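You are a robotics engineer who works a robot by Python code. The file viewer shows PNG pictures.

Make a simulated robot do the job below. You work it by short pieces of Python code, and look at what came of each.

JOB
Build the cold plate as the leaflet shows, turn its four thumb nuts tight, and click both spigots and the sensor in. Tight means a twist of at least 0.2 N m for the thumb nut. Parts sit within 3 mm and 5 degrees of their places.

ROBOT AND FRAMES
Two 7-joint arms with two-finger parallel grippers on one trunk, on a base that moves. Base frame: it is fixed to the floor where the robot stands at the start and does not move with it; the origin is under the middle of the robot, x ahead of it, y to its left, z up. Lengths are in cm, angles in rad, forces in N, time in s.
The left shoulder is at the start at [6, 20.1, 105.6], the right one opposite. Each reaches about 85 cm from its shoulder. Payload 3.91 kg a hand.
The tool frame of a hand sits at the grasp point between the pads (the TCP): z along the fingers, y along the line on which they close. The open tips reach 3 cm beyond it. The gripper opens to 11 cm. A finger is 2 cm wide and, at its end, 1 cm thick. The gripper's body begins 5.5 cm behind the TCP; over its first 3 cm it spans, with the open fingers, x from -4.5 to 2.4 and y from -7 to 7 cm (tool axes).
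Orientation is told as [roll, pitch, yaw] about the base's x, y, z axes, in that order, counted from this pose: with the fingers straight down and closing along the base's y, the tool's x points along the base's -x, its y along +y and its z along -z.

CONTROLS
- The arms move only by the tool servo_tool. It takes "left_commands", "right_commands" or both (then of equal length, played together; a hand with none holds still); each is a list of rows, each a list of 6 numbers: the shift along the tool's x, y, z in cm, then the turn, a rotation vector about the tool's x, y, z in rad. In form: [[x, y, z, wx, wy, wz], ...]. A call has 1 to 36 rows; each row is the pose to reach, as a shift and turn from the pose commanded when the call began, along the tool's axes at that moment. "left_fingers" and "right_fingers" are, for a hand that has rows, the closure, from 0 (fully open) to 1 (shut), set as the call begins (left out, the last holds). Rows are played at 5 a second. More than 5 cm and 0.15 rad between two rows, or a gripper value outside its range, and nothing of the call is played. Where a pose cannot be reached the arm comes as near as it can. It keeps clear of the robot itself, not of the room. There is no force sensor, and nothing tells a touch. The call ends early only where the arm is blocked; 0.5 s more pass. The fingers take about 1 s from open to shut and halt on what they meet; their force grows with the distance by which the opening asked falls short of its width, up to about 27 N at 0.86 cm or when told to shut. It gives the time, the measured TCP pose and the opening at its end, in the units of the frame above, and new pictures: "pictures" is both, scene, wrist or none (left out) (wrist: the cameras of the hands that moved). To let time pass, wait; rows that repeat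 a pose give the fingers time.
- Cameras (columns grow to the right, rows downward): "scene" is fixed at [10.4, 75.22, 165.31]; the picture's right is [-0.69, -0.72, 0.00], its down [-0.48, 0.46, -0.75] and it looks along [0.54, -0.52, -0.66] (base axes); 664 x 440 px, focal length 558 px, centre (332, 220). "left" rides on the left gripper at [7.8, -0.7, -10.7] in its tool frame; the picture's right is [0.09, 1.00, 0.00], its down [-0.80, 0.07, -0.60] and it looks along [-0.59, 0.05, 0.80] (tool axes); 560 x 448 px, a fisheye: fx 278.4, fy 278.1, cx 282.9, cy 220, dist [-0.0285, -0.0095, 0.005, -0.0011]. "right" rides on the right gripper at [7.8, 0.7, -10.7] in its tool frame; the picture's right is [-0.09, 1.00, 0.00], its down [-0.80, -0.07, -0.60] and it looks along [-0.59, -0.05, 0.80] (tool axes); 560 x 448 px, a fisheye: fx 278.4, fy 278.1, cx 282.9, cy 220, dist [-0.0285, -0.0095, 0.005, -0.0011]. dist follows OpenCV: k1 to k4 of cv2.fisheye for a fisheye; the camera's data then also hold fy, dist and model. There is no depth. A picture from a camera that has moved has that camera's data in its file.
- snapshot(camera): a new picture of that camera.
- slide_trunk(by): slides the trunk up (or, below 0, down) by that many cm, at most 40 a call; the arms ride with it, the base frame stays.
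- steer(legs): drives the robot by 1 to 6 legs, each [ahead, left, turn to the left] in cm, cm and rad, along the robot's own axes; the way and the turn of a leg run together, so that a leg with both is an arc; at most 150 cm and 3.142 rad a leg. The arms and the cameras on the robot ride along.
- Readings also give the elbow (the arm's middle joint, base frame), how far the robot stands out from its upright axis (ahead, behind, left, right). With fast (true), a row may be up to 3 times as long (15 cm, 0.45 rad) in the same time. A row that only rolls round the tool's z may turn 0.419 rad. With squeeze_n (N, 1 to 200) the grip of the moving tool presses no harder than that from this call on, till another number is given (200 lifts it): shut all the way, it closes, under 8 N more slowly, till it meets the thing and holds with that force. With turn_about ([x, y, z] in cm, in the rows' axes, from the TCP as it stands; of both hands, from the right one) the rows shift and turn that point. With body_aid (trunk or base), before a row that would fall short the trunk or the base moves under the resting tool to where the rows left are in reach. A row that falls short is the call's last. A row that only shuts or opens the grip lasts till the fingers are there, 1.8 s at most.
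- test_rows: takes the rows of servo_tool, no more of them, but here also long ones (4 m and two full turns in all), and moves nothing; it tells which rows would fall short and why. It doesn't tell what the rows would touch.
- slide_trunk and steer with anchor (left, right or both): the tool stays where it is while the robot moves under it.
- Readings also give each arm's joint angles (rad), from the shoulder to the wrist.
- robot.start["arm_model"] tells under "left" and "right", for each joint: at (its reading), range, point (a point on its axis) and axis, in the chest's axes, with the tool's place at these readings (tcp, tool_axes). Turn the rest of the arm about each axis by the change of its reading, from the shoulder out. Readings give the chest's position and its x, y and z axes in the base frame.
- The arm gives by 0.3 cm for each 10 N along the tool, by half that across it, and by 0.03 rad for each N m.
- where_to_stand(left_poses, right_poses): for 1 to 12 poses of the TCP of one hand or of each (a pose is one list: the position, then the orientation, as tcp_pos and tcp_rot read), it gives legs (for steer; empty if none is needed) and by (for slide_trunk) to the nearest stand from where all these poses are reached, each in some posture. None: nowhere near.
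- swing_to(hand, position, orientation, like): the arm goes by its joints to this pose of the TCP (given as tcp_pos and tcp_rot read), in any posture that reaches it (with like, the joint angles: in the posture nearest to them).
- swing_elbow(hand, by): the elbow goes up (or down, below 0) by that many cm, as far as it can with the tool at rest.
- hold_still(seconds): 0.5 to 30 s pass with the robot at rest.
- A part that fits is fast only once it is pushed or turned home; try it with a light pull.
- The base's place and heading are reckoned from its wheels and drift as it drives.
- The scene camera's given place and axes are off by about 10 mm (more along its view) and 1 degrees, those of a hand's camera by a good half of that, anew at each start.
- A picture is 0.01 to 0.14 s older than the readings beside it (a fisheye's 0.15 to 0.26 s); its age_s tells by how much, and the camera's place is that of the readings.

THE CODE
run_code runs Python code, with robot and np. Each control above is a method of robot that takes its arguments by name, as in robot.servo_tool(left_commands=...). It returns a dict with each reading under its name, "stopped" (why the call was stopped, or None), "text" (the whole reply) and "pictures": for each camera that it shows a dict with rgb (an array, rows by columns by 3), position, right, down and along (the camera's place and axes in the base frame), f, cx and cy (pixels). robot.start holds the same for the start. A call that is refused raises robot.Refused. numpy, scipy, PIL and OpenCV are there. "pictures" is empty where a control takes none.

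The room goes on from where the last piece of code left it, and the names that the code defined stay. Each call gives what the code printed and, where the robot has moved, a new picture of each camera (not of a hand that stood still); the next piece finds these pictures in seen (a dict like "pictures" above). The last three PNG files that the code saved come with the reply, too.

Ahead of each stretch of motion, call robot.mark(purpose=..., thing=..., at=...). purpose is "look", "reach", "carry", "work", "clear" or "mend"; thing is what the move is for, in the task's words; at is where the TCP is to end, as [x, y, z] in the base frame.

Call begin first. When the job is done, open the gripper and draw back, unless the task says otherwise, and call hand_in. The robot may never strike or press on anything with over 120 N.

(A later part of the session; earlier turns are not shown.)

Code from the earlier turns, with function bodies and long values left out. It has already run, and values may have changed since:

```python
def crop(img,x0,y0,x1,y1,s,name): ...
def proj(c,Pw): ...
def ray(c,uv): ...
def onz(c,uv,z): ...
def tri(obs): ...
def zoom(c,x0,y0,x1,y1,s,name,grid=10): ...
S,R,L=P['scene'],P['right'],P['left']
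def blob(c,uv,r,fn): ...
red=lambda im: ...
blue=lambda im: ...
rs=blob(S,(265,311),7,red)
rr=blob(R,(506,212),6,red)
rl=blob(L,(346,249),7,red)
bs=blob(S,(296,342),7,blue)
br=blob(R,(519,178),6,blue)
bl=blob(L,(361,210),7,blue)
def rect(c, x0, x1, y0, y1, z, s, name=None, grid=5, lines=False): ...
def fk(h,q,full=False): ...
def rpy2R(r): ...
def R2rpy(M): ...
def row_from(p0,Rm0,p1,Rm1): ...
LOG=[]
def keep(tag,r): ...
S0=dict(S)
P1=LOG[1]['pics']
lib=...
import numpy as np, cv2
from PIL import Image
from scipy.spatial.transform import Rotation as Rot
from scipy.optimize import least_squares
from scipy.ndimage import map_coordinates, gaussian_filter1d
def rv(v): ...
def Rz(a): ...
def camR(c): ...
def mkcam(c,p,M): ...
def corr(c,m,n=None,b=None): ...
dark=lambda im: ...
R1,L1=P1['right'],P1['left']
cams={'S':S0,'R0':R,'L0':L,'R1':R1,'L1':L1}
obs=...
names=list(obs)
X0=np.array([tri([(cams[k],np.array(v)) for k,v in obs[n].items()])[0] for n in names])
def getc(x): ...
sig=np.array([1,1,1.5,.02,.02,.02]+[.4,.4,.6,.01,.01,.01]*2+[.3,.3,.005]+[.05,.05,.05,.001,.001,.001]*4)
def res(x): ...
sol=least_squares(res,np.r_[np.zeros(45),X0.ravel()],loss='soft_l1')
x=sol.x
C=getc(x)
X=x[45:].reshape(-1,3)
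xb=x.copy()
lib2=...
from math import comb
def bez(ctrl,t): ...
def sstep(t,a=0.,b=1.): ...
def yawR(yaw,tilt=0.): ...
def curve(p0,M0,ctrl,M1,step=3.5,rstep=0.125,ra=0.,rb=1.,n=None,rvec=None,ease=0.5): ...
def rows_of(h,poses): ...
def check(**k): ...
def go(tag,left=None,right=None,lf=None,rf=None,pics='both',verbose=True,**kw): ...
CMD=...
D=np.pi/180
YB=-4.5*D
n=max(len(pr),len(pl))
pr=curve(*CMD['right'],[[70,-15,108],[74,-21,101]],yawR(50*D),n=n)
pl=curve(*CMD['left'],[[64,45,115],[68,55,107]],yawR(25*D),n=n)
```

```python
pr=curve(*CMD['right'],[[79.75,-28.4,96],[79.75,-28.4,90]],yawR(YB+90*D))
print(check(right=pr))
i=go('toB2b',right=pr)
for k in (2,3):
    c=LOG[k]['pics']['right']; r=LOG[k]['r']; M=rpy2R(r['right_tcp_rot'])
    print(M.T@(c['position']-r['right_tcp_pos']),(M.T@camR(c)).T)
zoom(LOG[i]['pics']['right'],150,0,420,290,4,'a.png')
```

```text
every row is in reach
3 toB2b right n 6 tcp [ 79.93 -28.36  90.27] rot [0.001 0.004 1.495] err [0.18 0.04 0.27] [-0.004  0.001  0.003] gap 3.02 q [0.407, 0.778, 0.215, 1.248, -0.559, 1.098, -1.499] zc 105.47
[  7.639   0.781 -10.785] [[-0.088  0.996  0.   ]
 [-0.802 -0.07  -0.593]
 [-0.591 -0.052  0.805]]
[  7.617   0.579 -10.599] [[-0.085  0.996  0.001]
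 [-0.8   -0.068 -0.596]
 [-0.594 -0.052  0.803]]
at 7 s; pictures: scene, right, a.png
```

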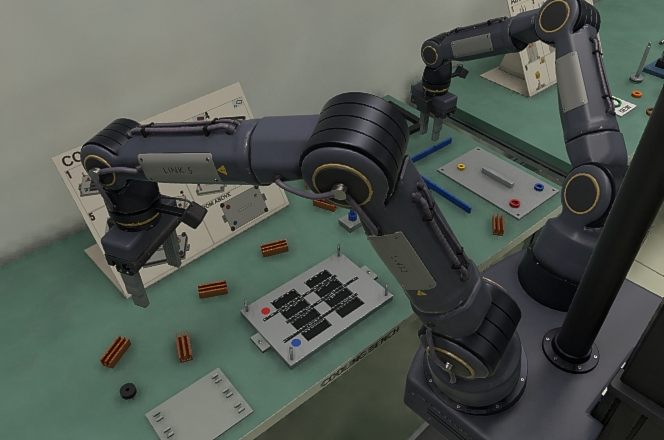

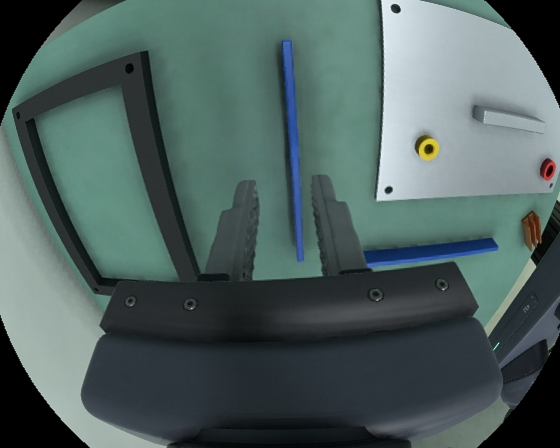

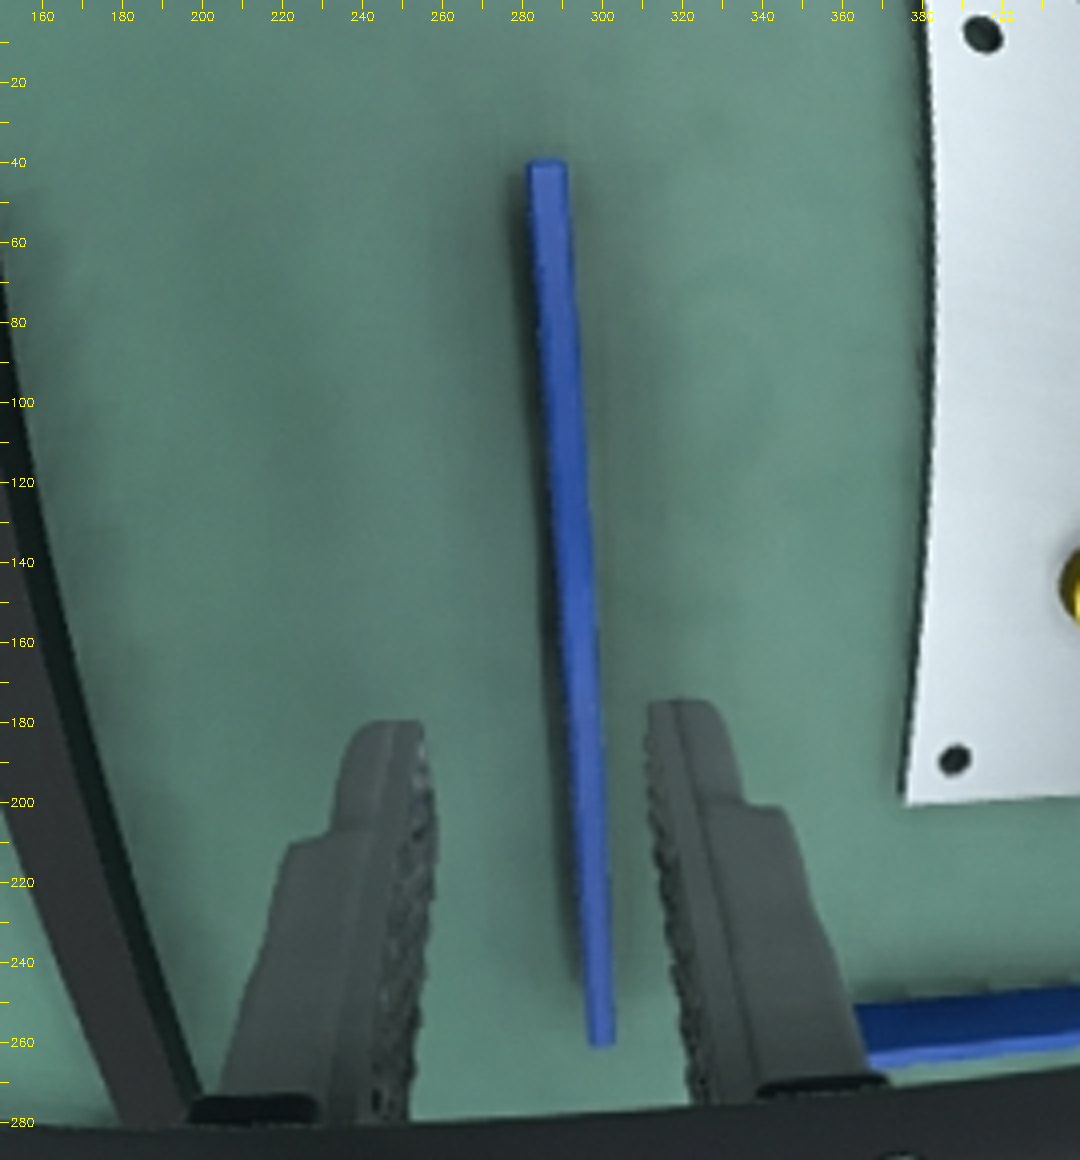

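```python
lib3=r'''
UP=np.array([0,0,1.])
PAR={}; PRI={}
def par(name,val,sig=None,mean=None):
    PAR[name]=np.array(val,float).ravel()
    s=np.ones_like(PAR[name])*(1e3 if sig is None else np.array(sig,float))
    PRI[name]=(PAR[name].copy() if mean is None else np.array(mean,float),s)
def seg(a,b,n1,n2,n=8,m=0.08):
    a=np.array(a,float); b=np.array(b,float); t=np.linspace(m,1-m,n)[:,None]; d=(b-a)/np.linalg.norm(b-a)
    return np.hstack([a+t*(b-a),np.tile(d,(n,1)),np.tile(n1,(n,1)),np.tile(n2,(n,1))])
def circ(c,r,n=16,wall=1,face=1,a0=0.):
    a=np.arange(n)*2*np.pi/n+a0; rad=np.stack([np.cos(a),np.sin(a),0*a],1); tg=np.stack([-np.sin(a),np.cos(a),0*a],1)
    up=np.tile(UP*face,(n,1))
    return np.hstack([np.array(c,float)+r*rad,tg,up,rad*wall if wall else up])
def rectE(cx,cy,z,lx,ly,face=1,wall=1,dens=1.0,nmin=3):
    o=[]; hx,hy=lx/2,ly/2; f=UP*face
    nx=max(nmin,int(round(dens[0]))) ; ny=max(nmin,int(round(dens[1])))
    for s in (1,-1):
        o.append(seg([cx-hx,cy+s*hy,z],[cx+hx,cy+s*hy,z],f,np.array([0,s*wall,0.]) if wall else f,nx,0.5/nx if nx>4 else 0.3))
        o.append(seg([cx+s*hx,cy-hy,z],[cx+s*hx,cy+hy,z],f,np.array([s*wall,0,0.]) if wall else f,ny,0.5/ny if ny>4 else 0.3))
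    return np.vstack(o)
def vertE(cx,cy,z0,z1,lx,ly,n=3):
    return np.vstack([seg([cx+a*lx/2,cy+b*ly/2,z0],[cx+a*lx/2,cy+b*ly/2,z1],np.array([a,0,0.]),np.array([0,b,0.]),n,0.25) for a in(1,-1) for b in(1,-1)])
def cylS(c,r,z0,z1,eye,n=4):
    d=np.array(eye[:2])-np.array(c[:2]); L=np.linalg.norm(d); a=np.arctan2(d[1],d[0]); b=np.arccos(min(r/max(L,1e-6),1)); e=np.r_[d/L,0]
    return np.vstack([seg([c[0]+r*np.cos(a+s*b),c[1]+r*np.sin(a+s*b),z0],[c[0]+r*np.cos(a+s*b),c[1]+r*np.sin(a+s*b),z1],e,-e,n,0.15) for s in (1,-1)])
def xf(E,p,M): return np.hstack([E[:,:3]@M.T+p,E[:,3:6]@M.T,E[:,6:9]@M.T,E[:,9:12]@M.T])
# ---- views
VIEW={}
NOMM={'right':(np.array([7.65,0.72,-10.74]),np.array([[-0.0876,0.9962,0],[-0.8016,-0.0705,-0.5937],[-0.5914,-0.052,0.8047]]).T),
      'left':(np.array([7.65,-0.72,-10.74]),np.array([[0.0876,0.9962,0],[-0.8016,0.0705,-0.5937],[-0.5914,0.052,0.8047]]).T)}
for h in NOMM:
    u,_,vt=np.linalg.svd(NOMM[h][1]); NOMM[h]=(NOMM[h][0],u@vt)
def addview(i,h,stand=None,sig=(0.06,0.0015)):
    c=LOG[i]['pics'][h]; k='%s%d'%(h[0].upper(),i)
    v={'h':h,'c':c,'i':i,'stand':stand,'img':cv2.GaussianBlur(c['rgb'].astype(np.float32),(0,0),0.4)}
    if h!='scene':
        r=LOG[i]['r']; Mc=camR(c)@NOMM[h][1].T; pc=c['position']-Mc@NOMM[h][0]
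        v['pc'],v['Mc']=pc,Mc; v['pr'],v['Mr']=np.array(r[h+'_tcp_pos']),rpy2R(r[h+'_tcp_rot']); v['gap']=r[h+'_finger_gap']
        v['p0']=0.5*(pc+v['pr']); v['M0']=rv(0.5*Rot.from_matrix(v['Mr']@Mc.T).as_rotvec())@Mc
        par('n'+k,np.zeros(6),[sig[0]]*3+[sig[1]]*3)
        v['names']=['n'+k,'m'+h]+([stand] if stand else [])
    else: v['names']=['mscene']; v['M0']=camR(c)
    VIEW[k]=v; return k
def toolof(k,Q=None):
    Q=Q or PAR; v=VIEW[k]; n=Q['n'+k]; p=v['p0']+n[:3]; M=rv(n[3:])@v['M0']
    if v['stand']: b=Q[v['stand']]; Z=Rz(b[2]); p=Z@p+np.array([b[0],b[1],0]); M=Z@M
    return p,M
def mount(h,Q=None):
    m=(Q or PAR)['m'+h]; return NOMM[h][0]+m[:3],NOMM[h][1]@rv(m[3:])
def camof(k,Q=None):
    Q=Q or PAR; v=VIEW[k]
    if v['h']=='scene':
        m=Q['mscene']; return mkcam(v['c'],v['c']['position']+v['M0']@m[:3],v['M0']@rv(m[3:]))
    p,M=toolof(k,Q); t,N=mount(v['h'],Q); return mkcam(v['c'],p+M@t,M@N)
# ---- objects: name -> dict(names, fn(Q,eye_local)->edges local, pose(Q,k)->(p,M), boxes(Q)->[(centre,half)] local)
OBJ={}
def hit(eye,Pw,p,M,c,hs,eps=0.04):
    o=M.T@(eye-p)-c; d=(Pw-eye)@M; hs=np.array(hs)
    with np.errstate(divide='ignore',invalid='ignore'):
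        t1=(-hs-o)/d; t2=(hs-o)/d
    tn=np.minimum(t1,t2).max(1); tf=np.maximum(t1,t2).min(1); L=np.linalg.norm(d,axis=1)
    return (tn<tf-eps/L)&(tn<1-eps*3/L)&(tf>0)
BODY={'right':np.array([(119,279),(200,277),(330,273),(458,258),(482,305),(506,375),(500,448),(75,448),(80,380),(97,325)]),
      'left':np.array([(109,267),(200,281),(330,289),(456,288),(473,335),(492,405),(480,448),(62,448),(65,385),(86,315)])}
def gripmask(k,Pw,cam):
    v=VIEW[k]
    if v['h']=='scene': return np.zeros(len(Pw),bool)
    p,M=toolof(k); g=v['gap']/2; bad=np.zeros(len(Pw),bool)
    for s in (1,-1):
        bad|=hit(cam['position'],Pw,p,M,np.array([0,s*(g+0.5),1.]),[1.2,0.7,2.2],0)
        bad|=hit(cam['position'],Pw,p,M,np.array([0,s*(g+0.7),-3.]),[1.2,0.9,3.6],0)
        bad|=hit(cam['position'],Pw,p,M,np.array([0,s*(g+0.9),-6.]),[1.3,1.1,1.7],0)
    uv=proj(cam,Pw)
    bad|=np.array([cv2.pointPolygonTest(BODY[v['h']].astype(np.float32),(float(a),float(b)),False)>=0 for a,b in uv])
    bad|=np.hypot(uv[:,0]-283,uv[:,1]-220)>290
    return bad
def edges(o,k,Q,cam):
    ob=OBJ[o]; p,M=ob['pose'](Q,k); return xf(ob['fn'](Q,M.T@(cam['position']-p)),p,M)
def match(k,o,w=3.0,occ=(),thr=6.,sil=None,sigma=0.35):
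    v=VIEW[k]; cam=camof(k); E=edges(o,k,PAR,cam); Pw=E[:,:3]; e=cam['position']-Pw; en=e/np.linalg.norm(e,axis=1)[:,None]
    f1=(en*E[:,6:9]).sum(1); f2=(en*E[:,9:12]).sum(1)
    ok=(f1>0.03)|(f2>0.03); ok&=(-en@cam['along'])>0.2
    ob=OBJ[o]
    if sil is None: sil=ob.get('sil',False)
    if sil: ok&=~((f1>0)&(f2>0)&((E[:,6:9]*E[:,9:12]).sum(1)<0.9))
    if 'sel' in ob: ok&=ob['sel'](E,f1,f2,k)
    uv=proj(cam,Pw); t=proj(cam,Pw+0.01*E[:,3:6])-uv; tl=np.linalg.norm(t,axis=1); t/=tl[:,None]+1e-12; nr=np.stack([-t[:,1],t[:,0]],1)
    H,W=v['img'].shape[:2]; ok&=(uv[:,0]>w+2)&(uv[:,0]<W-w-3)&(uv[:,1]>w+2)&(uv[:,1]<H-w-3)
    if not ob.get('nogrip'): ok&=~gripmask(k,Pw,cam)
    for oo in set(occ)|{o}:
        if 'boxes' in OBJ[oo]:
            p,M=OBJ[oo]['pose'](PAR,k)
            for c,hs in OBJ[oo]['boxes'](PAR): ok&=~hit(cam['position'],Pw,p,M,np.array(c,float),np.array(hs)+(0 if oo==o else 0.08))
    if 'mask' in v: ok&=~v['mask'](uv)
    idx=np.where(ok)[0]
    if len(idx)==0: return None
    s=np.arange(-w-1.5,w+1.51,0.25); prof=0
    for a in (-1,0,1):
        xy=(uv[idx,None,:]+a*t[idx,None,:]*ob.get('along',1.0)+s[None,:,None]*nr[idx,None,:]).astype(np.float32)
        prof=prof+cv2.remap(v['img'],xy[...,0],xy[...,1],cv2.INTER_CUBIC)/3
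    if 'chan' in ob: prof=ob['chan'](prof)[...,None]
    g=np.linalg.norm(gaussian_filter1d(prof,2.0,axis=1,order=1,mode='nearest'),axis=2)*4
    if 'chan' not in ob: g/=np.sqrt(3)
    I=[];U=[];G=[]
    for j,gi in zip(idx,g):
        pk=np.where((gi[1:-1]>gi[:-2])&(gi[1:-1]>=gi[2:])&(np.abs(s[1:-1])<=w)&(gi[1:-1]>thr))[0]+1
        if len(pk)==0: continue
        q=pk[np.argmax(gi[pk]*np.exp(-0.5*(s[pk]/(0.7*w))**2))]
        d=s[q]+0.25*0.5*(gi[q-1]-gi[q+1])/(gi[q-1]-2*gi[q]+gi[q+1])
        I.append(j); U.append(uv[j]+d*nr[j]); G.append(gi[q])
    if not I: return None
    I=np.array(I); U=np.array(U); N=nr[I]
    def f(Q):
        cam=camof(k,Q); return ((proj(cam,edges(o,k,Q,cam)[I,:3])-U)*N).sum(1)/sigma
    return {'names':list(dict.fromkeys(v['names']+ob['names'])),'f':f,'k':k,'o':o,'U':U,'I':I,'sigma':sigma,'G':np.array(G)}
def solve(blocks,free,it=4,c=1.5):
    free=[n for n in dict.fromkeys(free)]; off={}; N=0
    for n in free: off[n]=N; N+=len(PAR[n])
    for _ in range(it):
        H=np.zeros((N,N)); b=np.zeros(N)
        for n in free:
            m,s=PRI[n]; sl=np.arange(off[n],off[n]+len(s)); H[sl,sl]+=1/s**2; b[sl]+=(PAR[n]-m)/s**2
        for B in blocks:
            ns=[n for n in B['names'] if n in off]
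            if not ns: continue
            r=B['f'](PAR); J=[]; ix=[]
            for n in ns:
                for j in range(len(PAR[n])):
                    if PRI[n][1][j]<1e-5: continue
                    Q=dict(PAR); x=PAR[n].copy(); x[j]+=1e-4; Q[n]=x; J.append((B['f'](Q)-r)/1e-4); ix.append(off[n]+j)
            if not J: continue
            J=np.array(J).T; wt=(1/(1+(r/c)**2) if B.get('robust',True) else np.ones(len(r)))*B.get('w',1.)
            H[np.ix_(ix,ix)]+=J.T@(wt[:,None]*J); b[ix]+=J.T@(wt*r)
        dx=-np.linalg.solve(H,b)
        for n in free: PAR[n]=PAR[n]+dx[off[n]:off[n]+len(PAR[n])]
    sd=np.sqrt(np.diag(np.linalg.inv(H)))
    return {n:sd[off[n]:off[n]+len(PAR[n])] for n in free}
def fit(pairs,free,ws=(5,3,2,2),occ=(),extra=(),rep=True,it=3,**kw):
    for w in ws:
        B=[b for b in (match(k,o,w,occ,**kw) for k,o in pairs) if b]
        sd=solve(B+list(extra),free,it=it,c=1.5 if w<=3 else 4)
    if rep:
        for k in dict.fromkeys(b['k'] for b in B):
            print(k,' '.join('%s:%d/%.2f'%(b['o'],len(b['I']),np.median(np.abs(b['f'](PAR)))*b['sigma']*1.48) for b in B if b['k']==k))
    return B,sd
def show(k,objs,box=None,s=3,name='a.png',B=None,allpts=False,gain=1.0):
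    v=VIEW[k]; img=np.clip(v['c']['rgb']*gain,0,255).astype(np.uint8); H,W=img.shape[:2]; x0,y0,x1,y1=box or (0,0,W,min(H,300) if v['h']!='scene' else H)
    im=np.ascontiguousarray(cv2.resize(img[y0:y1,x0:x1],None,fx=s,fy=s,interpolation=cv2.INTER_CUBIC)); cam=camof(k)
    def dot(q,col,r=1): cv2.circle(im,(int(round((q[0]-x0+.5)*s-.5)),int(round((q[1]-y0+.5)*s-.5))),r,col,-1)
    for o in objs:
        E=edges(o,k,PAR,cam); e=cam['position']-E[:,:3]; ok=((e*E[:,6:9]).sum(1)>0)|((e*E[:,9:12]).sum(1)>0)|allpts; ok&=(-e@cam['along'])>0
        for q in proj(cam,E[ok,:3]):
            if np.all(np.abs(q)<2000): dot(q,(255,0,255))
    for b in B or []:
        if b['k']==k:
            for q in b['U']: dot(q,(0,255,0))
    if name: Image.fromarray(im).save(name)
    return im
def flatpose(n): return lambda Q,k:(np.array([Q[n][0],Q[n][1],Q['zt'][0]]),Rz(Q[n][2]))
'''
open('lib3.py','w').write(lib3); exec(lib3)
par('zt',[81.8],1.0)
par('mscene',xb[:6],[1,1,1.5,.02,.02,.02],np.zeros(6))
for h,m in (('right',xb[6:12]),('left',xb[12:18])):
    par('m'+h,np.r_[NOMM[h][1]@m[:3],m[3:]],[.4,.4,.5,.012,.012,.012],np.zeros(6))
par('st0',xb[18:21],[.3,.3,.005],np.zeros(3))
LOG[0]['pics']=dict(LOG[0]['pics']); LOG[0]['pics']['scene']=S0
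addview(0,'scene')
for h in ('left','right'):
    addview(0,h,'st0'); addview(1,h); addview(2,h)
addview(3,'right')
# plate: local x = short side, y = long side
par('plate',[62.34,28.62,YB]); par('plateD',[16.2,25,1.35,4.8,8.85,0.85],[.5,.5,.5,.3,.3,.2])
def f_plate(Q,e):
    lx,ly,h,dx,dy,r=Q['plateD']
    return np.vstack([rectE(0,0,h,lx,ly,dens=(16,24)),circ([dx,dy,h],r,12,0),circ([-dx,dy,h],r,12,0)])
OBJ['plate']={'names':['plate','plateD','zt'],'fn':f_plate,'pose':flatpose('plate'),'boxes':lambda Q:[([0,0,Q['plateD'][2]/2],Q['plateD'][:3]/2)]}
par('lid',[60.29,-30.89,YB]); par('lidD',[25,16.2,0.65,11.5,7.1,0.38],[.5,.5,.5,.3,.3,.2])
def f_lid(Q,e):
    lx,ly,h,dx,dy,r=Q['lidD']
    return np.vstack([rectE(0,0,h,lx,ly,dens=(24,16))]+[circ([a*dx,b*dy,h],r,8,-1) for a in(1,-1) for b in(1,-1)])
OBJ['lid']={'names':['lid','lidD','zt'],'fn':f_lid,'pose':flatpose('lid'),'along':0.5}
par('gask',[97.7,-27.4,YB]); par('gaskD',[16.2,25,1.5,12.2,21],[.5,.5,.5,.5,.5])
def f_gask(Q,e):
    lx,ly,h,ix,iy=Q['gaskD']
    return np.vstack([rectE(0,0,h,lx,ly,dens=(14,20)),rectE(0,0,0,lx,ly,-1,dens=(14,20)),rectE(0,0,h,ix,iy,1,-1,dens=(10,16)),rectE(0,0,0,ix,iy,-1,-1,dens=(10,16))])
def b_gask(Q):
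    lx,ly,h,ix,iy=Q['gaskD']
    return [([s*(lx+ix)/4,0,h/2],[(lx-ix)/4,ly/2,h/2]) for s in(1,-1)]+[([0,s*(ly+iy)/4,h/2],[lx/2,(ly-iy)/4,h/2]) for s in(1,-1)]
OBJ['gask']={'names':['gask','gaskD','zt'],'fn':f_gask,'pose':flatpose('gask'),'boxes':b_gask,'sil':True}
par('bafD',[17.6,0.5,1.7],[.5,.2,.5])
def f_baf(Q,e):
    l,w,h=Q['bafD']; return np.vstack([rectE(0,0,h,l,w,dens=(24,3)),rectE(0,0,0,l,w,-1,dens=(24,3)),vertE(0,0,0,h,l,w)])
bluech=lambda p: p[...,2]-p[...,1]
for n,v in (('B1',[91.2,-5.5,YB]),('B2',[79.75,-28.4,YB+90*D]),('B3',[66.7,-16.8,YB])):
    par(n,v); OBJ[n]={'names':[n,'bafD','zt'],'fn':f_baf,'pose':flatpose(n),'sil':True,'boxes':lambda Q:[([0,0,Q['bafD'][2]/2],Q['bafD']/2)]}
def mkbox(n,pose,dims,dens):
    par(n,pose); par(n+'D',dims,0.5)
    OBJ[n]={'names':[n,n+'D','zt'],'fn':lambda Q,e:rectE(0,0,Q[n+'D'][2],Q[n+'D'][0],Q[n+'D'][1],dens=dens),'pose':flatpose(n)}
mkbox('hold',[74.2,1.05,YB],[4,15.1,1.35],(5,14)); mkbox('rack',[59.6,58.03,YB],[11,14,0.25],(10,14))
ST=['plate','lid','gask','B1','B2','B3','hold','rack']
show('R2',ST,name='a.png',s=2); show('R3',ST,name='b.png',s=2); show('L2',ST,name='c.png',s=2);
```

```text
at 7 s; pictures: a.png, b.png, c.png
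```

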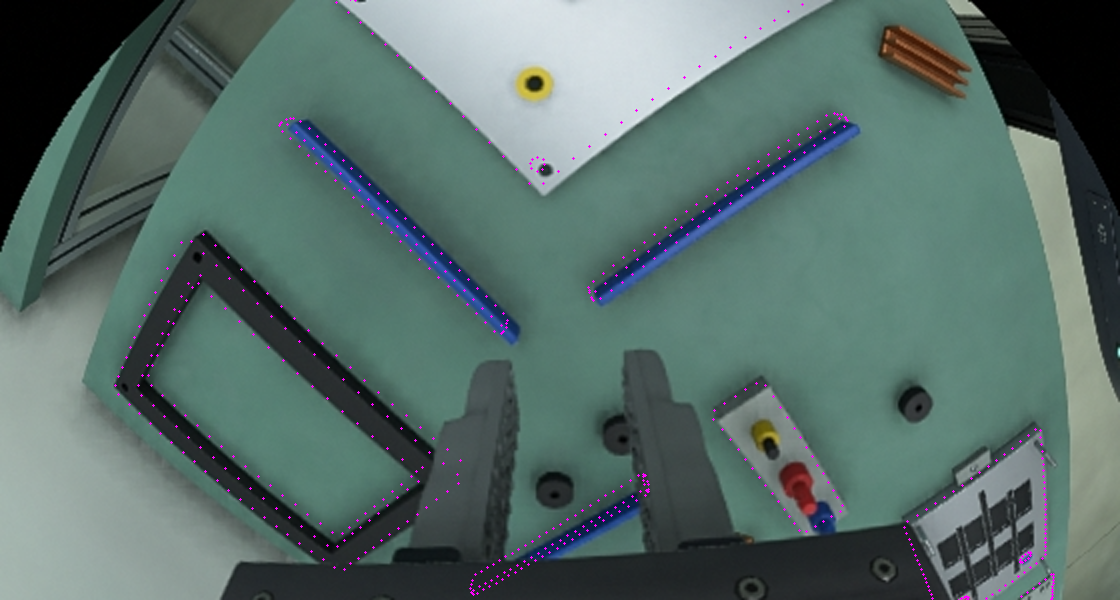

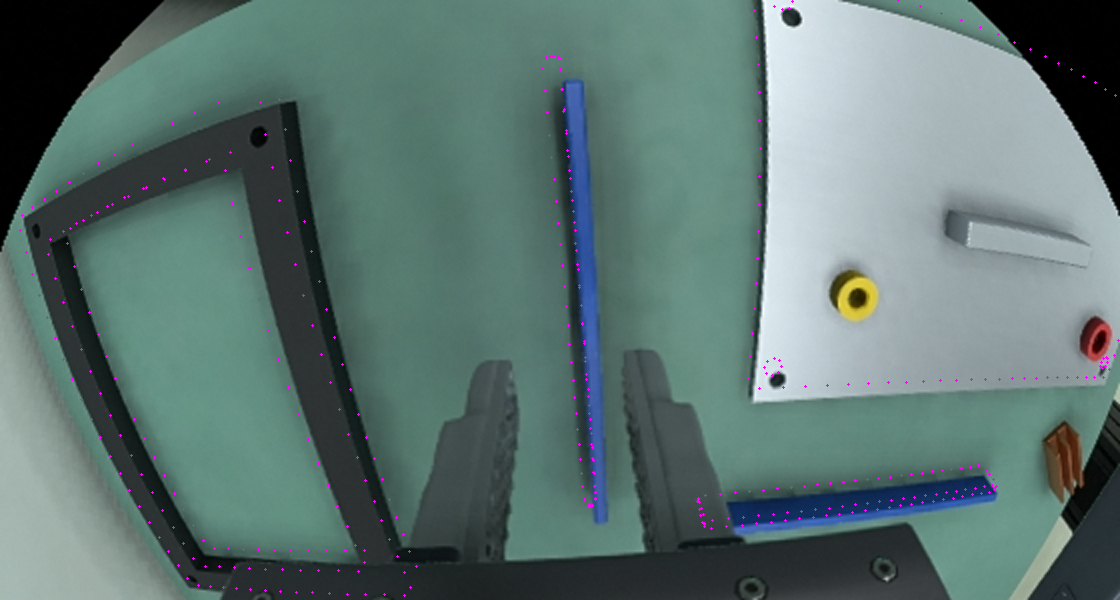

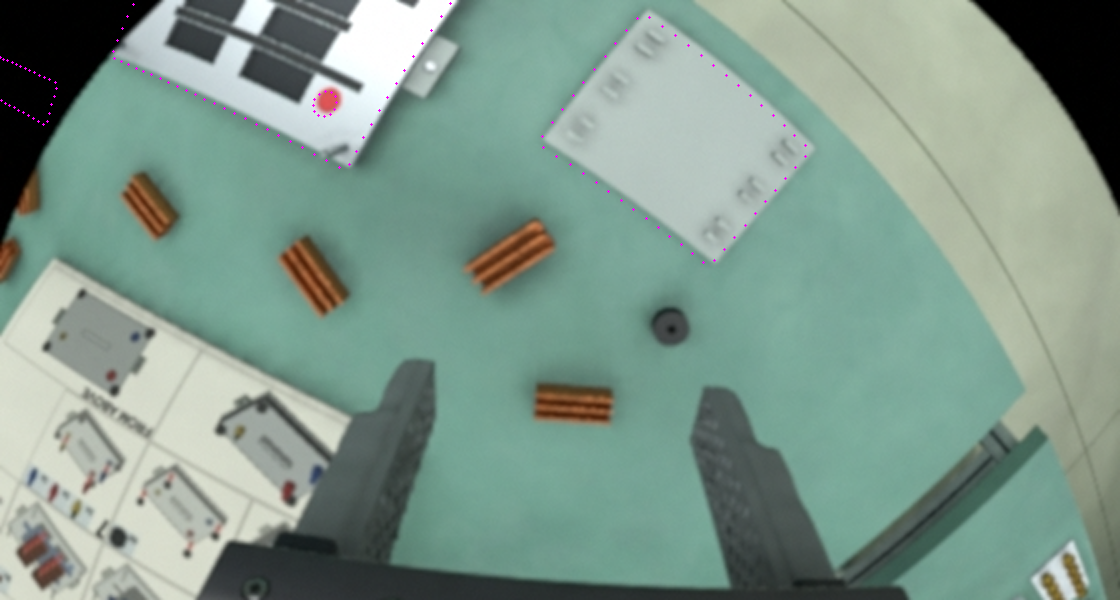

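```python
def ptblock(k,o,fl,uv,sigma=0.4):
    ob=OBJ[o]; uv=np.array(uv,float)
    def f(Q):
        p,M=ob['pose'](Q,k); return (proj(camof(k,Q),M@np.array(fl(Q),float)+p)[0]-uv)/sigma
    return {'names':list(dict.fromkeys(VIEW[k]['names']+ob['names'])),'f':f,'robust':False}
lh=lambda a,b:(lambda Q:[a*Q['lidD'][3],b*Q['lidD'][4],Q['lidD'][2]])
V=lambda k:VIEW[k]['c']
EX=[]
for n,ab in (('lh1',(-1,1)),('lh2',(-1,-1)),('lh3',(1,1)),('lh4',(1,-1))):
    for k,uv in obs[n].items(): EX.append(ptblock('S0' if k=='S' else k,'lid',lh(*ab),uv))
for n,sx in (('red',1),('blue',-1)):
    for k,uv in obs[n].items(): EX.append(ptblock('S0' if k=='S' else k,'plate',lambda Q,sx=sx:[sx*Q['plateD'][3],Q['plateD'][4],Q['plateD'][2]],uv))
EX.append(ptblock('R2','lid',lh(1,1),blob(V('R2'),(272,85),5,dark)))
EX.append(ptblock('R3','lid',lh(1,1),blob(V('R3'),(388,189),5,dark)))
EX.append(ptblock('R3','lid',lh(1,-1),blob(V('R3'),(396,8),6,dark)))
EX.append(ptblock('R3','lid',lh(-1,1),(550.5,185)))
gh=lambda a,b:(lambda Q:[a*Q['lidD'][4],b*Q['lidD'][3],Q['gaskD'][2]])
for k,ab,uv in (('R3',(-1,-1),(129.3,68)),('R3',(1,-1),(17.7,115.3)),('R2',(-1,-1),(98.2,128.2)),('R2',(1,-1),(61.5,192.8)),('R1',(-1,1),(254.7,234))):
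    b=ptblock(k,'gask',gh(*ab),uv); b['names'].append('lidD'); EX.append(b)
EX.append(ptblock('R2','plate',lambda Q:[Q['plateD'][3],Q['plateD'][4],Q['plateD'][2]],blob(V('R2'),(509,282),4,red),1))
EX.append(ptblock('L2','plate',lambda Q:[Q['plateD'][3],Q['plateD'][4],Q['plateD'][2]],blob(V('L2'),(164,50),9,red)))
sd=solve(EX,list(PAR),it=6)
print([np.round(b['f'](PAR)*.4,1).tolist() for b in EX])
for n in ('zt','mright','mleft','mscene','st0','plate','lid','gask','lidD','plateD'): print(n,PAR[n],sd[n])
show('R2',ST,name='a.png',s=2); show('R3',ST,name='b.png',s=2);
```

```text
code3:8: RuntimeWarning: invalid value encountered in scalar divide
  return np.array([(w*xx).sum()/w.sum(),(w*yy).sum()/w.sum()])
[[nan, nan], [nan, nan], [nan, nan], [nan, nan], [nan, nan], [nan, nan], [nan, nan], [nan, nan], [nan, nan], [nan, nan], [nan, nan], [nan, nan], [nan, nan], [nan, nan], [nan, nan], [nan, nan], [nan, nan], [nan, nan], [nan, nan], [nan, nan], [nan, nan], [nan, nan], [nan, nan], [nan, nan], [nan, nan], [nan, nan], [nan, nan], [nan, nan], [nan, nan], [nan, nan], [nan, nan]]
zt [nan] [nan]
mright [nan nan nan nan nan nan] [nan nan nan nan nan nan]
mleft [nan nan nan nan nan nan] [nan nan nan nan nan nan]
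mscene [nan nan nan nan nan nan] [nan nan nan nan nan nan]
st0 [nan nan nan] [nan nan nan]
plate [nan nan nan] [nan nan nan]
lid [nan nan nan] [nan nan nan]
gask [nan nan nan] [nan nan nan]
lidD [nan nan nan nan nan nan] [nan nan nan nan nan nan]
plateD [nan nan nan nan nan nan] [nan nan nan nan nan nan]
at 7 s; pictures: a.png, b.png
```

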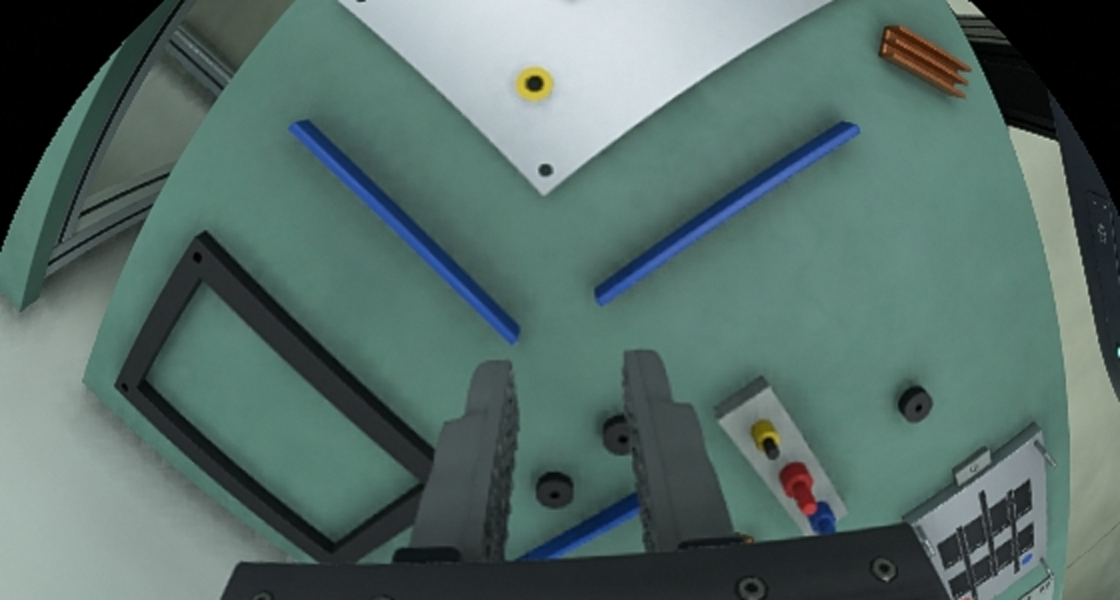

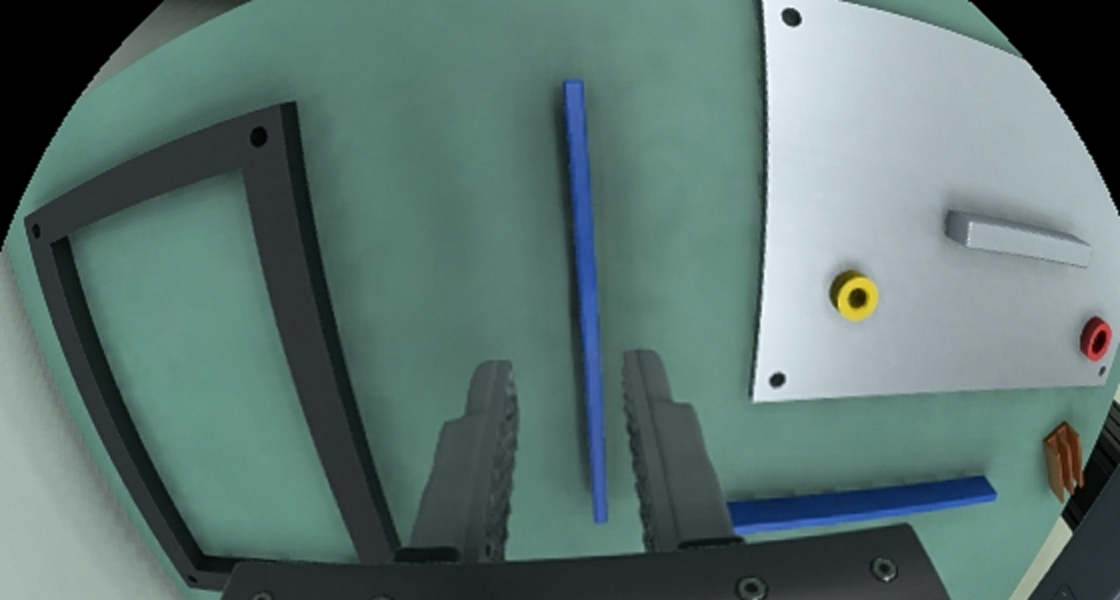

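```python
for n in PAR: PAR[n]=PRI[n][0].copy()
PAR['mscene']=xb[:6].copy()
EX=[b for b in EX if np.all(np.isfinite(b['f'](PAR)))]
print(len(EX))
EX=EX[:-2]+EX[-1:] if len(EX)==31 else EX
sd=solve(EX,list(PAR),it=6)
print([np.round(b['f'](PAR)*.4,1).tolist() for b in EX])
for n in ('zt','mright','mleft','mscene','st0','plate','lid','gask','lidD','plateD'): print(n,PAR[n],sd[n])
show('R2',ST,name='a.png',s=2); show('R3',ST,name='b.png',s=2);
```

```text
30
[[0.1, -0.5], [-0.0, -0.1], [-0.1, 0.0], [-0.1, 0.4], [-0.2, 0.2], [0.0, -0.0], [0.1, -0.1], [0.1, -0.2], [0.2, -0.0], [-0.1, 0.0], [-0.1, 0.0], [0.0, 0.1], [0.0, -0.1], [0.1, -0.0], [-0.1, -0.1], [0.0, 0.0], [-0.2, 0.2], [0.0, 0.0], [-0.1, -0.2], [0.1, 0.0], [-0.3, -0.1], [0.2, 0.0], [-0.1, 0.0], [-0.2, 0.3], [0.0, -0.1], [-0.1, -0.1], [0.0, -0.2], [0.4, 0.3], [0.2, 0.3], [-0.1, 0.1]]
zt [81.866] [0.424]
mright [ 0.315 -0.103  0.171 -0.001  0.006  0.002] [0.181 0.153 0.356 0.003 0.003 0.004]
mleft [ 0.205 -0.146 -0.007  0.021  0.005 -0.016] [0.306 0.319 0.373 0.006 0.007 0.006]
mscene [ 0.319 -0.404 -0.947  0.     0.008  0.01 ] [0.715 0.834 0.718 0.007 0.006 0.006]
st0 [0.311 0.049 0.002] [0.116 0.16  0.002]
plate [61.845 28.483 -0.075] [0.198 0.362 0.007]
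lid [ 60.016 -30.547  -0.078] [0.168 0.149 0.004]
gask [ 97.233 -27.111  -0.121] [0.151 0.158 0.005]
lidD [25.    16.2    0.495 11.436  7.08   0.38 ] [0.5   0.5   0.29  0.05  0.037 0.2  ]
plateD [16.2   25.     1.585  4.769  8.85   0.85 ] [0.5   0.5   0.315 0.03  0.3   0.2  ]
at 7 s; pictures: a.png, b.png
```

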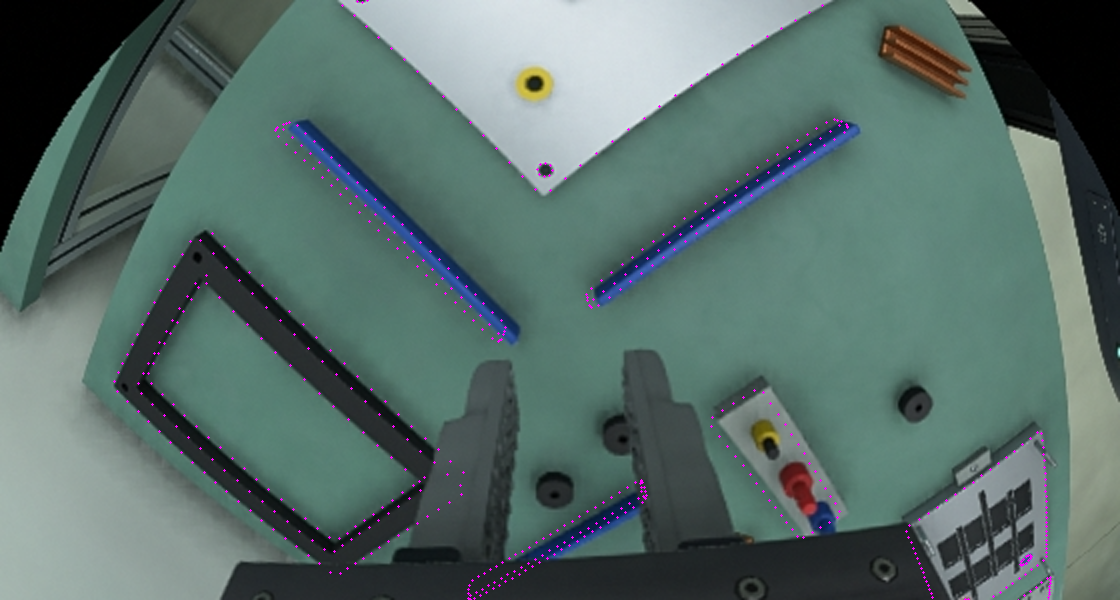

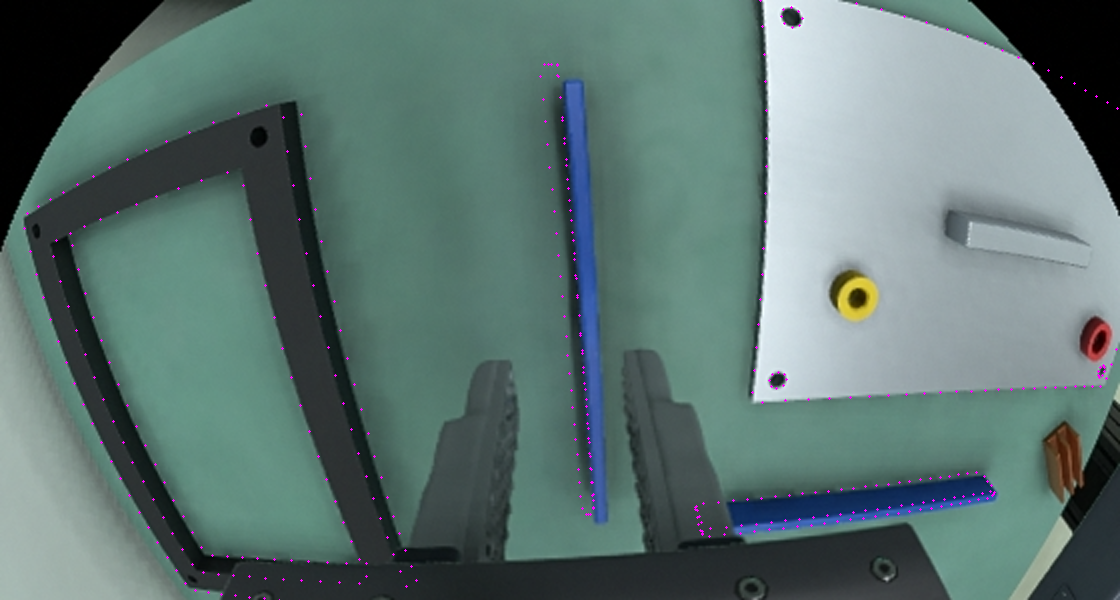

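```python
PAR['B1']+=[-0.45,0.3,0]; PAR['B2']+=[-0.55,0.45,0]; PAR['B3']+=[-0.35,0.3,0]; PAR['hold']+=[-0.45,0.1,0]; PAR['rack']+=[-0.5,-0.3,0]
PAR['bafD']=np.array([17.5,0.55,1.6])
for n in ('B1','B2','B3'): OBJ[n]['chan']=bluech
pairs=[('S0',o) for o in ['plate','gask','B1','hold','rack']]+[('R0',o) for o in ['plate','lid','B2','B3','hold']]+[('R1',o) for o in ST if o!='rack']+[('R2',o) for o in ST if o!='rack']+[('R3',o) for o in ['lid','gask','B2','B3']]
pairs+=[('L0',o) for o in ['plate','lid','rack','B3']]+[('L1',o) for o in ['plate','rack','gask','hold','B3','B2']]+[('L2',o) for o in ['plate','rack']]
B,sd=fit(pairs,list(PAR),ws=(4,3,2,1.5),extra=EX)
for n in PAR: print(n,PAR[n],sd[n])
show('R3',ST,name='a.png',s=2,B=B)
zoom(np.clip(V('R3')['rgb']*1.6,0,255).astype(np.uint8),190,160,390,290,6,'b.png')
zoom(np.clip(V('R1')['rgb']*1.6,0,255).astype(np.uint8),100,160,480,290,3,'c.png')
```

```text
S0 plate:102/0.12 gask:118/0.09 B1:60/0.08 hold:36/0.14 rack:35/0.07
R0 plate:95/0.18 lid:93/0.25 B2:47/0.21 B3:57/0.22 hold:23/0.41
R1 plate:104/0.14 lid:112/0.14 gask:54/0.25 B1:60/0.16 B2:48/0.12 B3:54/0.29 hold:38/0.25
R2 plate:70/0.24 lid:41/0.08 gask:101/0.07 B1:21/0.22 B2:60/0.12 B3:60/0.20 hold:34/0.15
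R3 lid:71/0.18 gask:94/0.18 B2:30/0.13 B3:46/0.12
L0 plate:89/0.22 lid:107/0.15 rack:35/0.11 B3:53/0.21
L1 plate:103/0.11 rack:48/0.09 gask:109/0.30 hold:31/0.31 B3:60/0.17 B2:59/0.31
L2 plate:45/0.05 rack:48/0.08
zt [82.215] [0.326]
mscene [ 0.909 -0.029 -1.361  0.004  0.003  0.006] [0.24  0.27  0.294 0.001 0.002 0.001]
mright [ 0.427 -0.381  0.069 -0.005  0.009 -0.003] [0.075 0.078 0.322 0.001 0.001 0.002]
mleft [ 0.548 -0.267  0.148  0.016  0.006 -0.016] [0.113 0.107 0.322 0.001 0.002 0.002]
st0 [ 0.435 -0.075  0.003] [0.081 0.097 0.001]
nL0 [ 0.025  0.032 -0.047 -0.     0.002  0.001] [0.053 0.052 0.041 0.001 0.001 0.001]
nL1 [-0.079 -0.012  0.059  0.    -0.001 -0.   ] [0.05  0.05  0.038 0.001 0.001 0.001]
nL2 [ 0.049 -0.005 -0.014  0.    -0.001 -0.   ] [0.057 0.055 0.042 0.001 0.001 0.001]
nR0 [-0.008 -0.035 -0.049 -0.001 -0.001  0.   ] [0.053 0.052 0.041 0.001 0.001 0.001]
nR1 [-0.006  0.054  0.063  0.    -0.     0.002] [0.051 0.05  0.037 0.001 0.001 0.001]
nR2 [ 0.051 -0.025 -0.113 -0.001 -0.     0.001] [0.037 0.037 0.033 0.001 0.001 0.001]
nR3 [-0.028 -0.007  0.098 -0.     0.001 -0.002] [0.052 0.052 0.04  0.001 0.001 0.001]
plate [61.708 28.458 -0.072] [0.094 0.088 0.002]
plateD [16.177 24.979  1.195  4.786  8.789  0.817] [0.029 0.044 0.027 0.012 0.018 0.007]
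lid [ 60.277 -30.751  -0.073] [0.086 0.083 0.002]
lidD [24.872 16.113  0.43  11.435  7.055  0.338] [0.044 0.03  0.014 0.021 0.014 0.005]
gask [ 97.459 -27.101  -0.117] [0.079 0.079 0.002]
gaskD [16.122 24.837  1.215 12.202 20.977] [0.038 0.047 0.019 0.031 0.041]
bafD [17.528  0.532  1.653] [0.033 0.008 0.014]
B1 [90.672 -5.135 -0.103] [0.068 0.062 0.002]
B2 [ 79.39  -27.875   1.489] [0.073 0.072 0.002]
B3 [ 66.451 -16.778  -0.091] [0.069 0.068 0.002]
hold [73.748  1.09  -0.069] [0.062 0.061 0.003]
holdD [ 3.999 15.013  1.318] [0.015 0.036 0.022]
rack [58.789 57.667 -0.072] [0.141 0.127 0.002]
rackD [10.882 13.878  0.253] [0.025 0.032 0.044]
at 7 s; pictures: a.png, b.png, c.png
```

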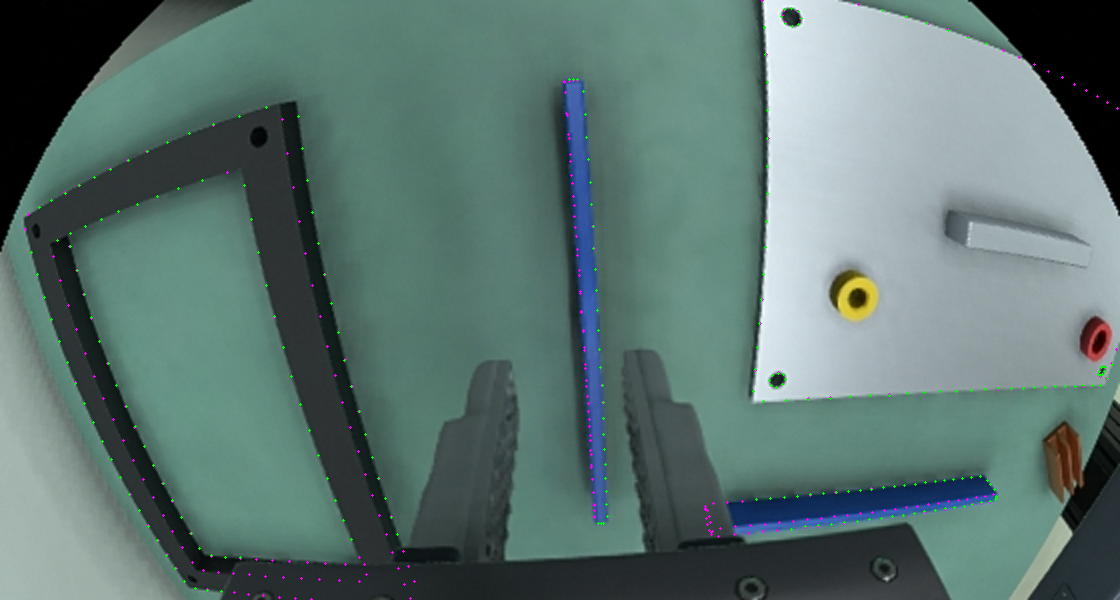

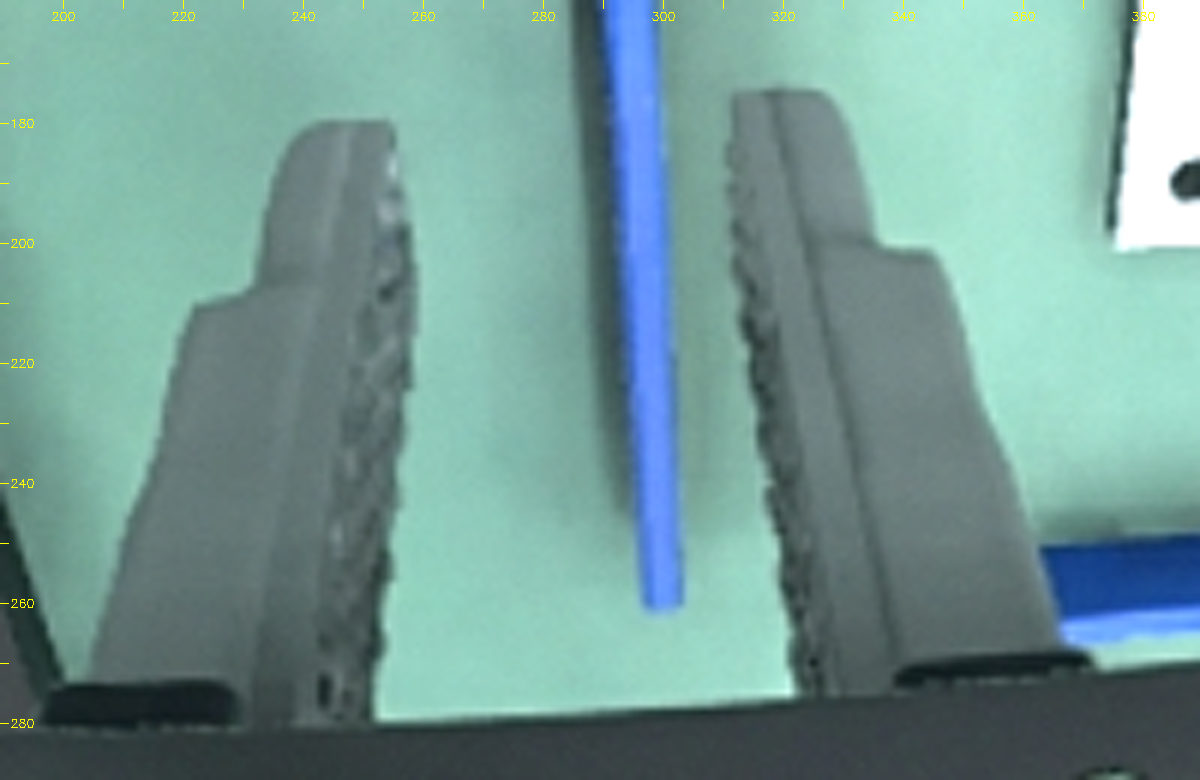

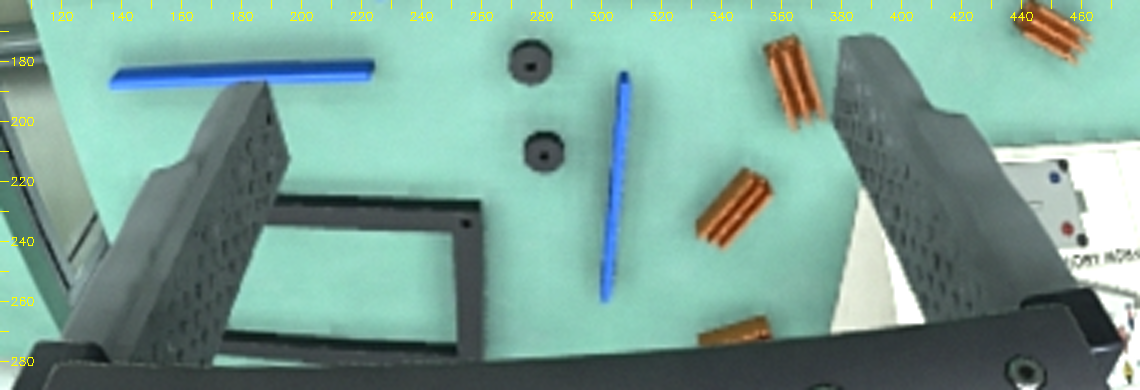

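```python
par('fingD',[1.0,3.0,0.0,1.0],[0.03,0.03,0.05,0.05])
def mkfing(k):
    g=VIEW[k]['gap']/2
    def fn(Q,e):
        hx,zt,dy,th=Q['fingD']; o=[]
        for s in (1,-1):
            y=s*(g+dy); X=np.array([1.,0,0]); Y=np.array([0,s,0.])
            o.append(seg([hx,y+s*0.12,zt],[hx,y+s*0.6,zt],X,UP,4,0.1))
            o.append(seg([hx,y+s*th,1.3],[hx,y+s*th,2.3],X,Y,4,0.1))
            if g>3:
                o.append(seg([hx,y,zt],[-hx,y,zt],-Y,UP,6,0.15)); o.append(seg([-hx,y,zt],[-hx,y,-2.2],-Y,-X,12,0.08))
        return np.vstack(o)
    OBJ['f'+k]={'names':['fingD'],'fn':fn,'pose':lambda Q,k:toolof(k,Q),'nogrip':True}
    return (k,'f'+k)
fp=[mkfing(k) for k in ('R0','R1','R2','R3','L0','L1','L2')]
show('R0',['fR0'],(150,160,430,290),4,'a.png',gain=1.5); show('L2',['fL2'],(150,160,430,300),4,'b.png',gain=1.5)
B,sd=fit(pairs+fp,list(PAR),ws=(4,3,2,1.5),extra=EX)
for n in PAR: print(n,PAR[n],sd[n])
a=[show(k,['f'+k],(150,160,430,290),4,None,B=B,gain=1.5) for k in ('R0','R3','L2')]; Image.fromarray(np.vstack(a)).save('c.png')
```

```text
S0 plate:102/0.12 gask:118/0.08 B1:60/0.08 hold:36/0.13 rack:35/0.07
R0 plate:97/0.16 lid:95/0.25 B2:47/0.21 B3:57/0.22 hold:22/0.41 fR0:52/0.18
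R1 plate:104/0.14 lid:112/0.14 gask:54/0.26 B1:60/0.16 B2:53/0.11 B3:54/0.31 hold:38/0.26 fR1:50/0.14
R2 plate:70/0.24 lid:41/0.09 gask:101/0.08 B1:19/0.25 B2:60/0.12 B3:60/0.19 hold:34/0.15 fR2:16/0.45
R3 lid:71/0.17 gask:94/0.17 B2:30/0.14 B3:48/0.13 fR3:16/0.38
L0 plate:89/0.23 lid:107/0.15 rack:36/0.11 B3:51/0.21 fL0:49/0.29
L1 plate:103/0.11 rack:48/0.10 gask:110/0.29 hold:31/0.33 B3:60/0.17 B2:59/0.33 fL1:52/0.29
L2 plate:45/0.06 rack:48/0.08 fL2:52/0.34
zt [82.258] [0.053]
mscene [ 0.741  0.132 -1.621  0.005  0.005  0.007] [0.12  0.103 0.123 0.001 0.001 0.001]
mright [ 0.594 -0.193 -0.082 -0.005  0.007 -0.001] [0.016 0.014 0.038 0.001 0.001 0.001]
mleft [ 0.633 -0.086  0.121  0.016  0.004 -0.014] [0.019 0.016 0.039 0.001 0.001 0.001]
st0 [ 0.333 -0.087  0.003] [0.061 0.081 0.001]
nL0 [ 0.02   0.062  0.005 -0.001  0.002  0.001] [0.049 0.048 0.034 0.001 0.001 0.001]
nL1 [-0.11  -0.035  0.108 -0.    -0.001 -0.   ] [0.038 0.039 0.031 0.001 0.001 0.001]
nL2 [ 0.113  0.001  0.014 -0.    -0.002 -0.   ] [0.045 0.048 0.038 0.001 0.001 0.001]
nR0 [-0.007 -0.066 -0.058 -0.001 -0.     0.   ] [0.049 0.048 0.037 0.001 0.001 0.001]
nR1 [-0.04  -0.032  0.042 -0.001 -0.     0.002] [0.035 0.034 0.028 0.001 0.001 0.001]
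nR2 [ 0.076 -0.014 -0.151 -0.001  0.     0.001] [0.033 0.035 0.03  0.001 0.001 0.001]
nR3 [-0.049  0.084  0.037 -0.     0.002 -0.002] [0.037 0.041 0.032 0.001 0.001 0.001]
plate [61.6   28.569 -0.074] [0.037 0.038 0.001]
plateD [16.199 25.006  1.184  4.792  8.8    0.818] [0.017 0.025 0.026 0.01  0.013 0.007]
lid [ 60.028 -30.75   -0.075] [0.038 0.039 0.001]
lidD [24.931 16.157  0.432 11.462  7.075  0.339] [0.025 0.019 0.013 0.012 0.009 0.005]
gask [ 97.313 -27.181  -0.12 ] [0.048 0.042 0.001]
gaskD [16.165 24.9    1.217 12.233 21.031] [0.029 0.028 0.018 0.024 0.025]
bafD [17.572  0.533  1.657] [0.021 0.008 0.014]
B1 [90.543 -5.145 -0.105] [0.048 0.034 0.002]
B2 [ 79.195 -27.911   1.487] [0.038 0.038 0.001]
B3 [ 66.248 -16.756  -0.093] [0.035 0.033 0.001]
hold [73.603  1.133 -0.071] [0.033 0.032 0.002]
holdD [ 4.007 15.04   1.312] [0.014 0.028 0.022]
rack [58.742 57.811 -0.074] [0.049 0.058 0.002]
rackD [10.891 13.888  0.227] [0.019 0.025 0.04 ]
fingD [0.971 3.001 0.106 0.949] [0.004 0.03  0.008 0.005]
at 7 s; pictures: a.png, b.png, c.png
```

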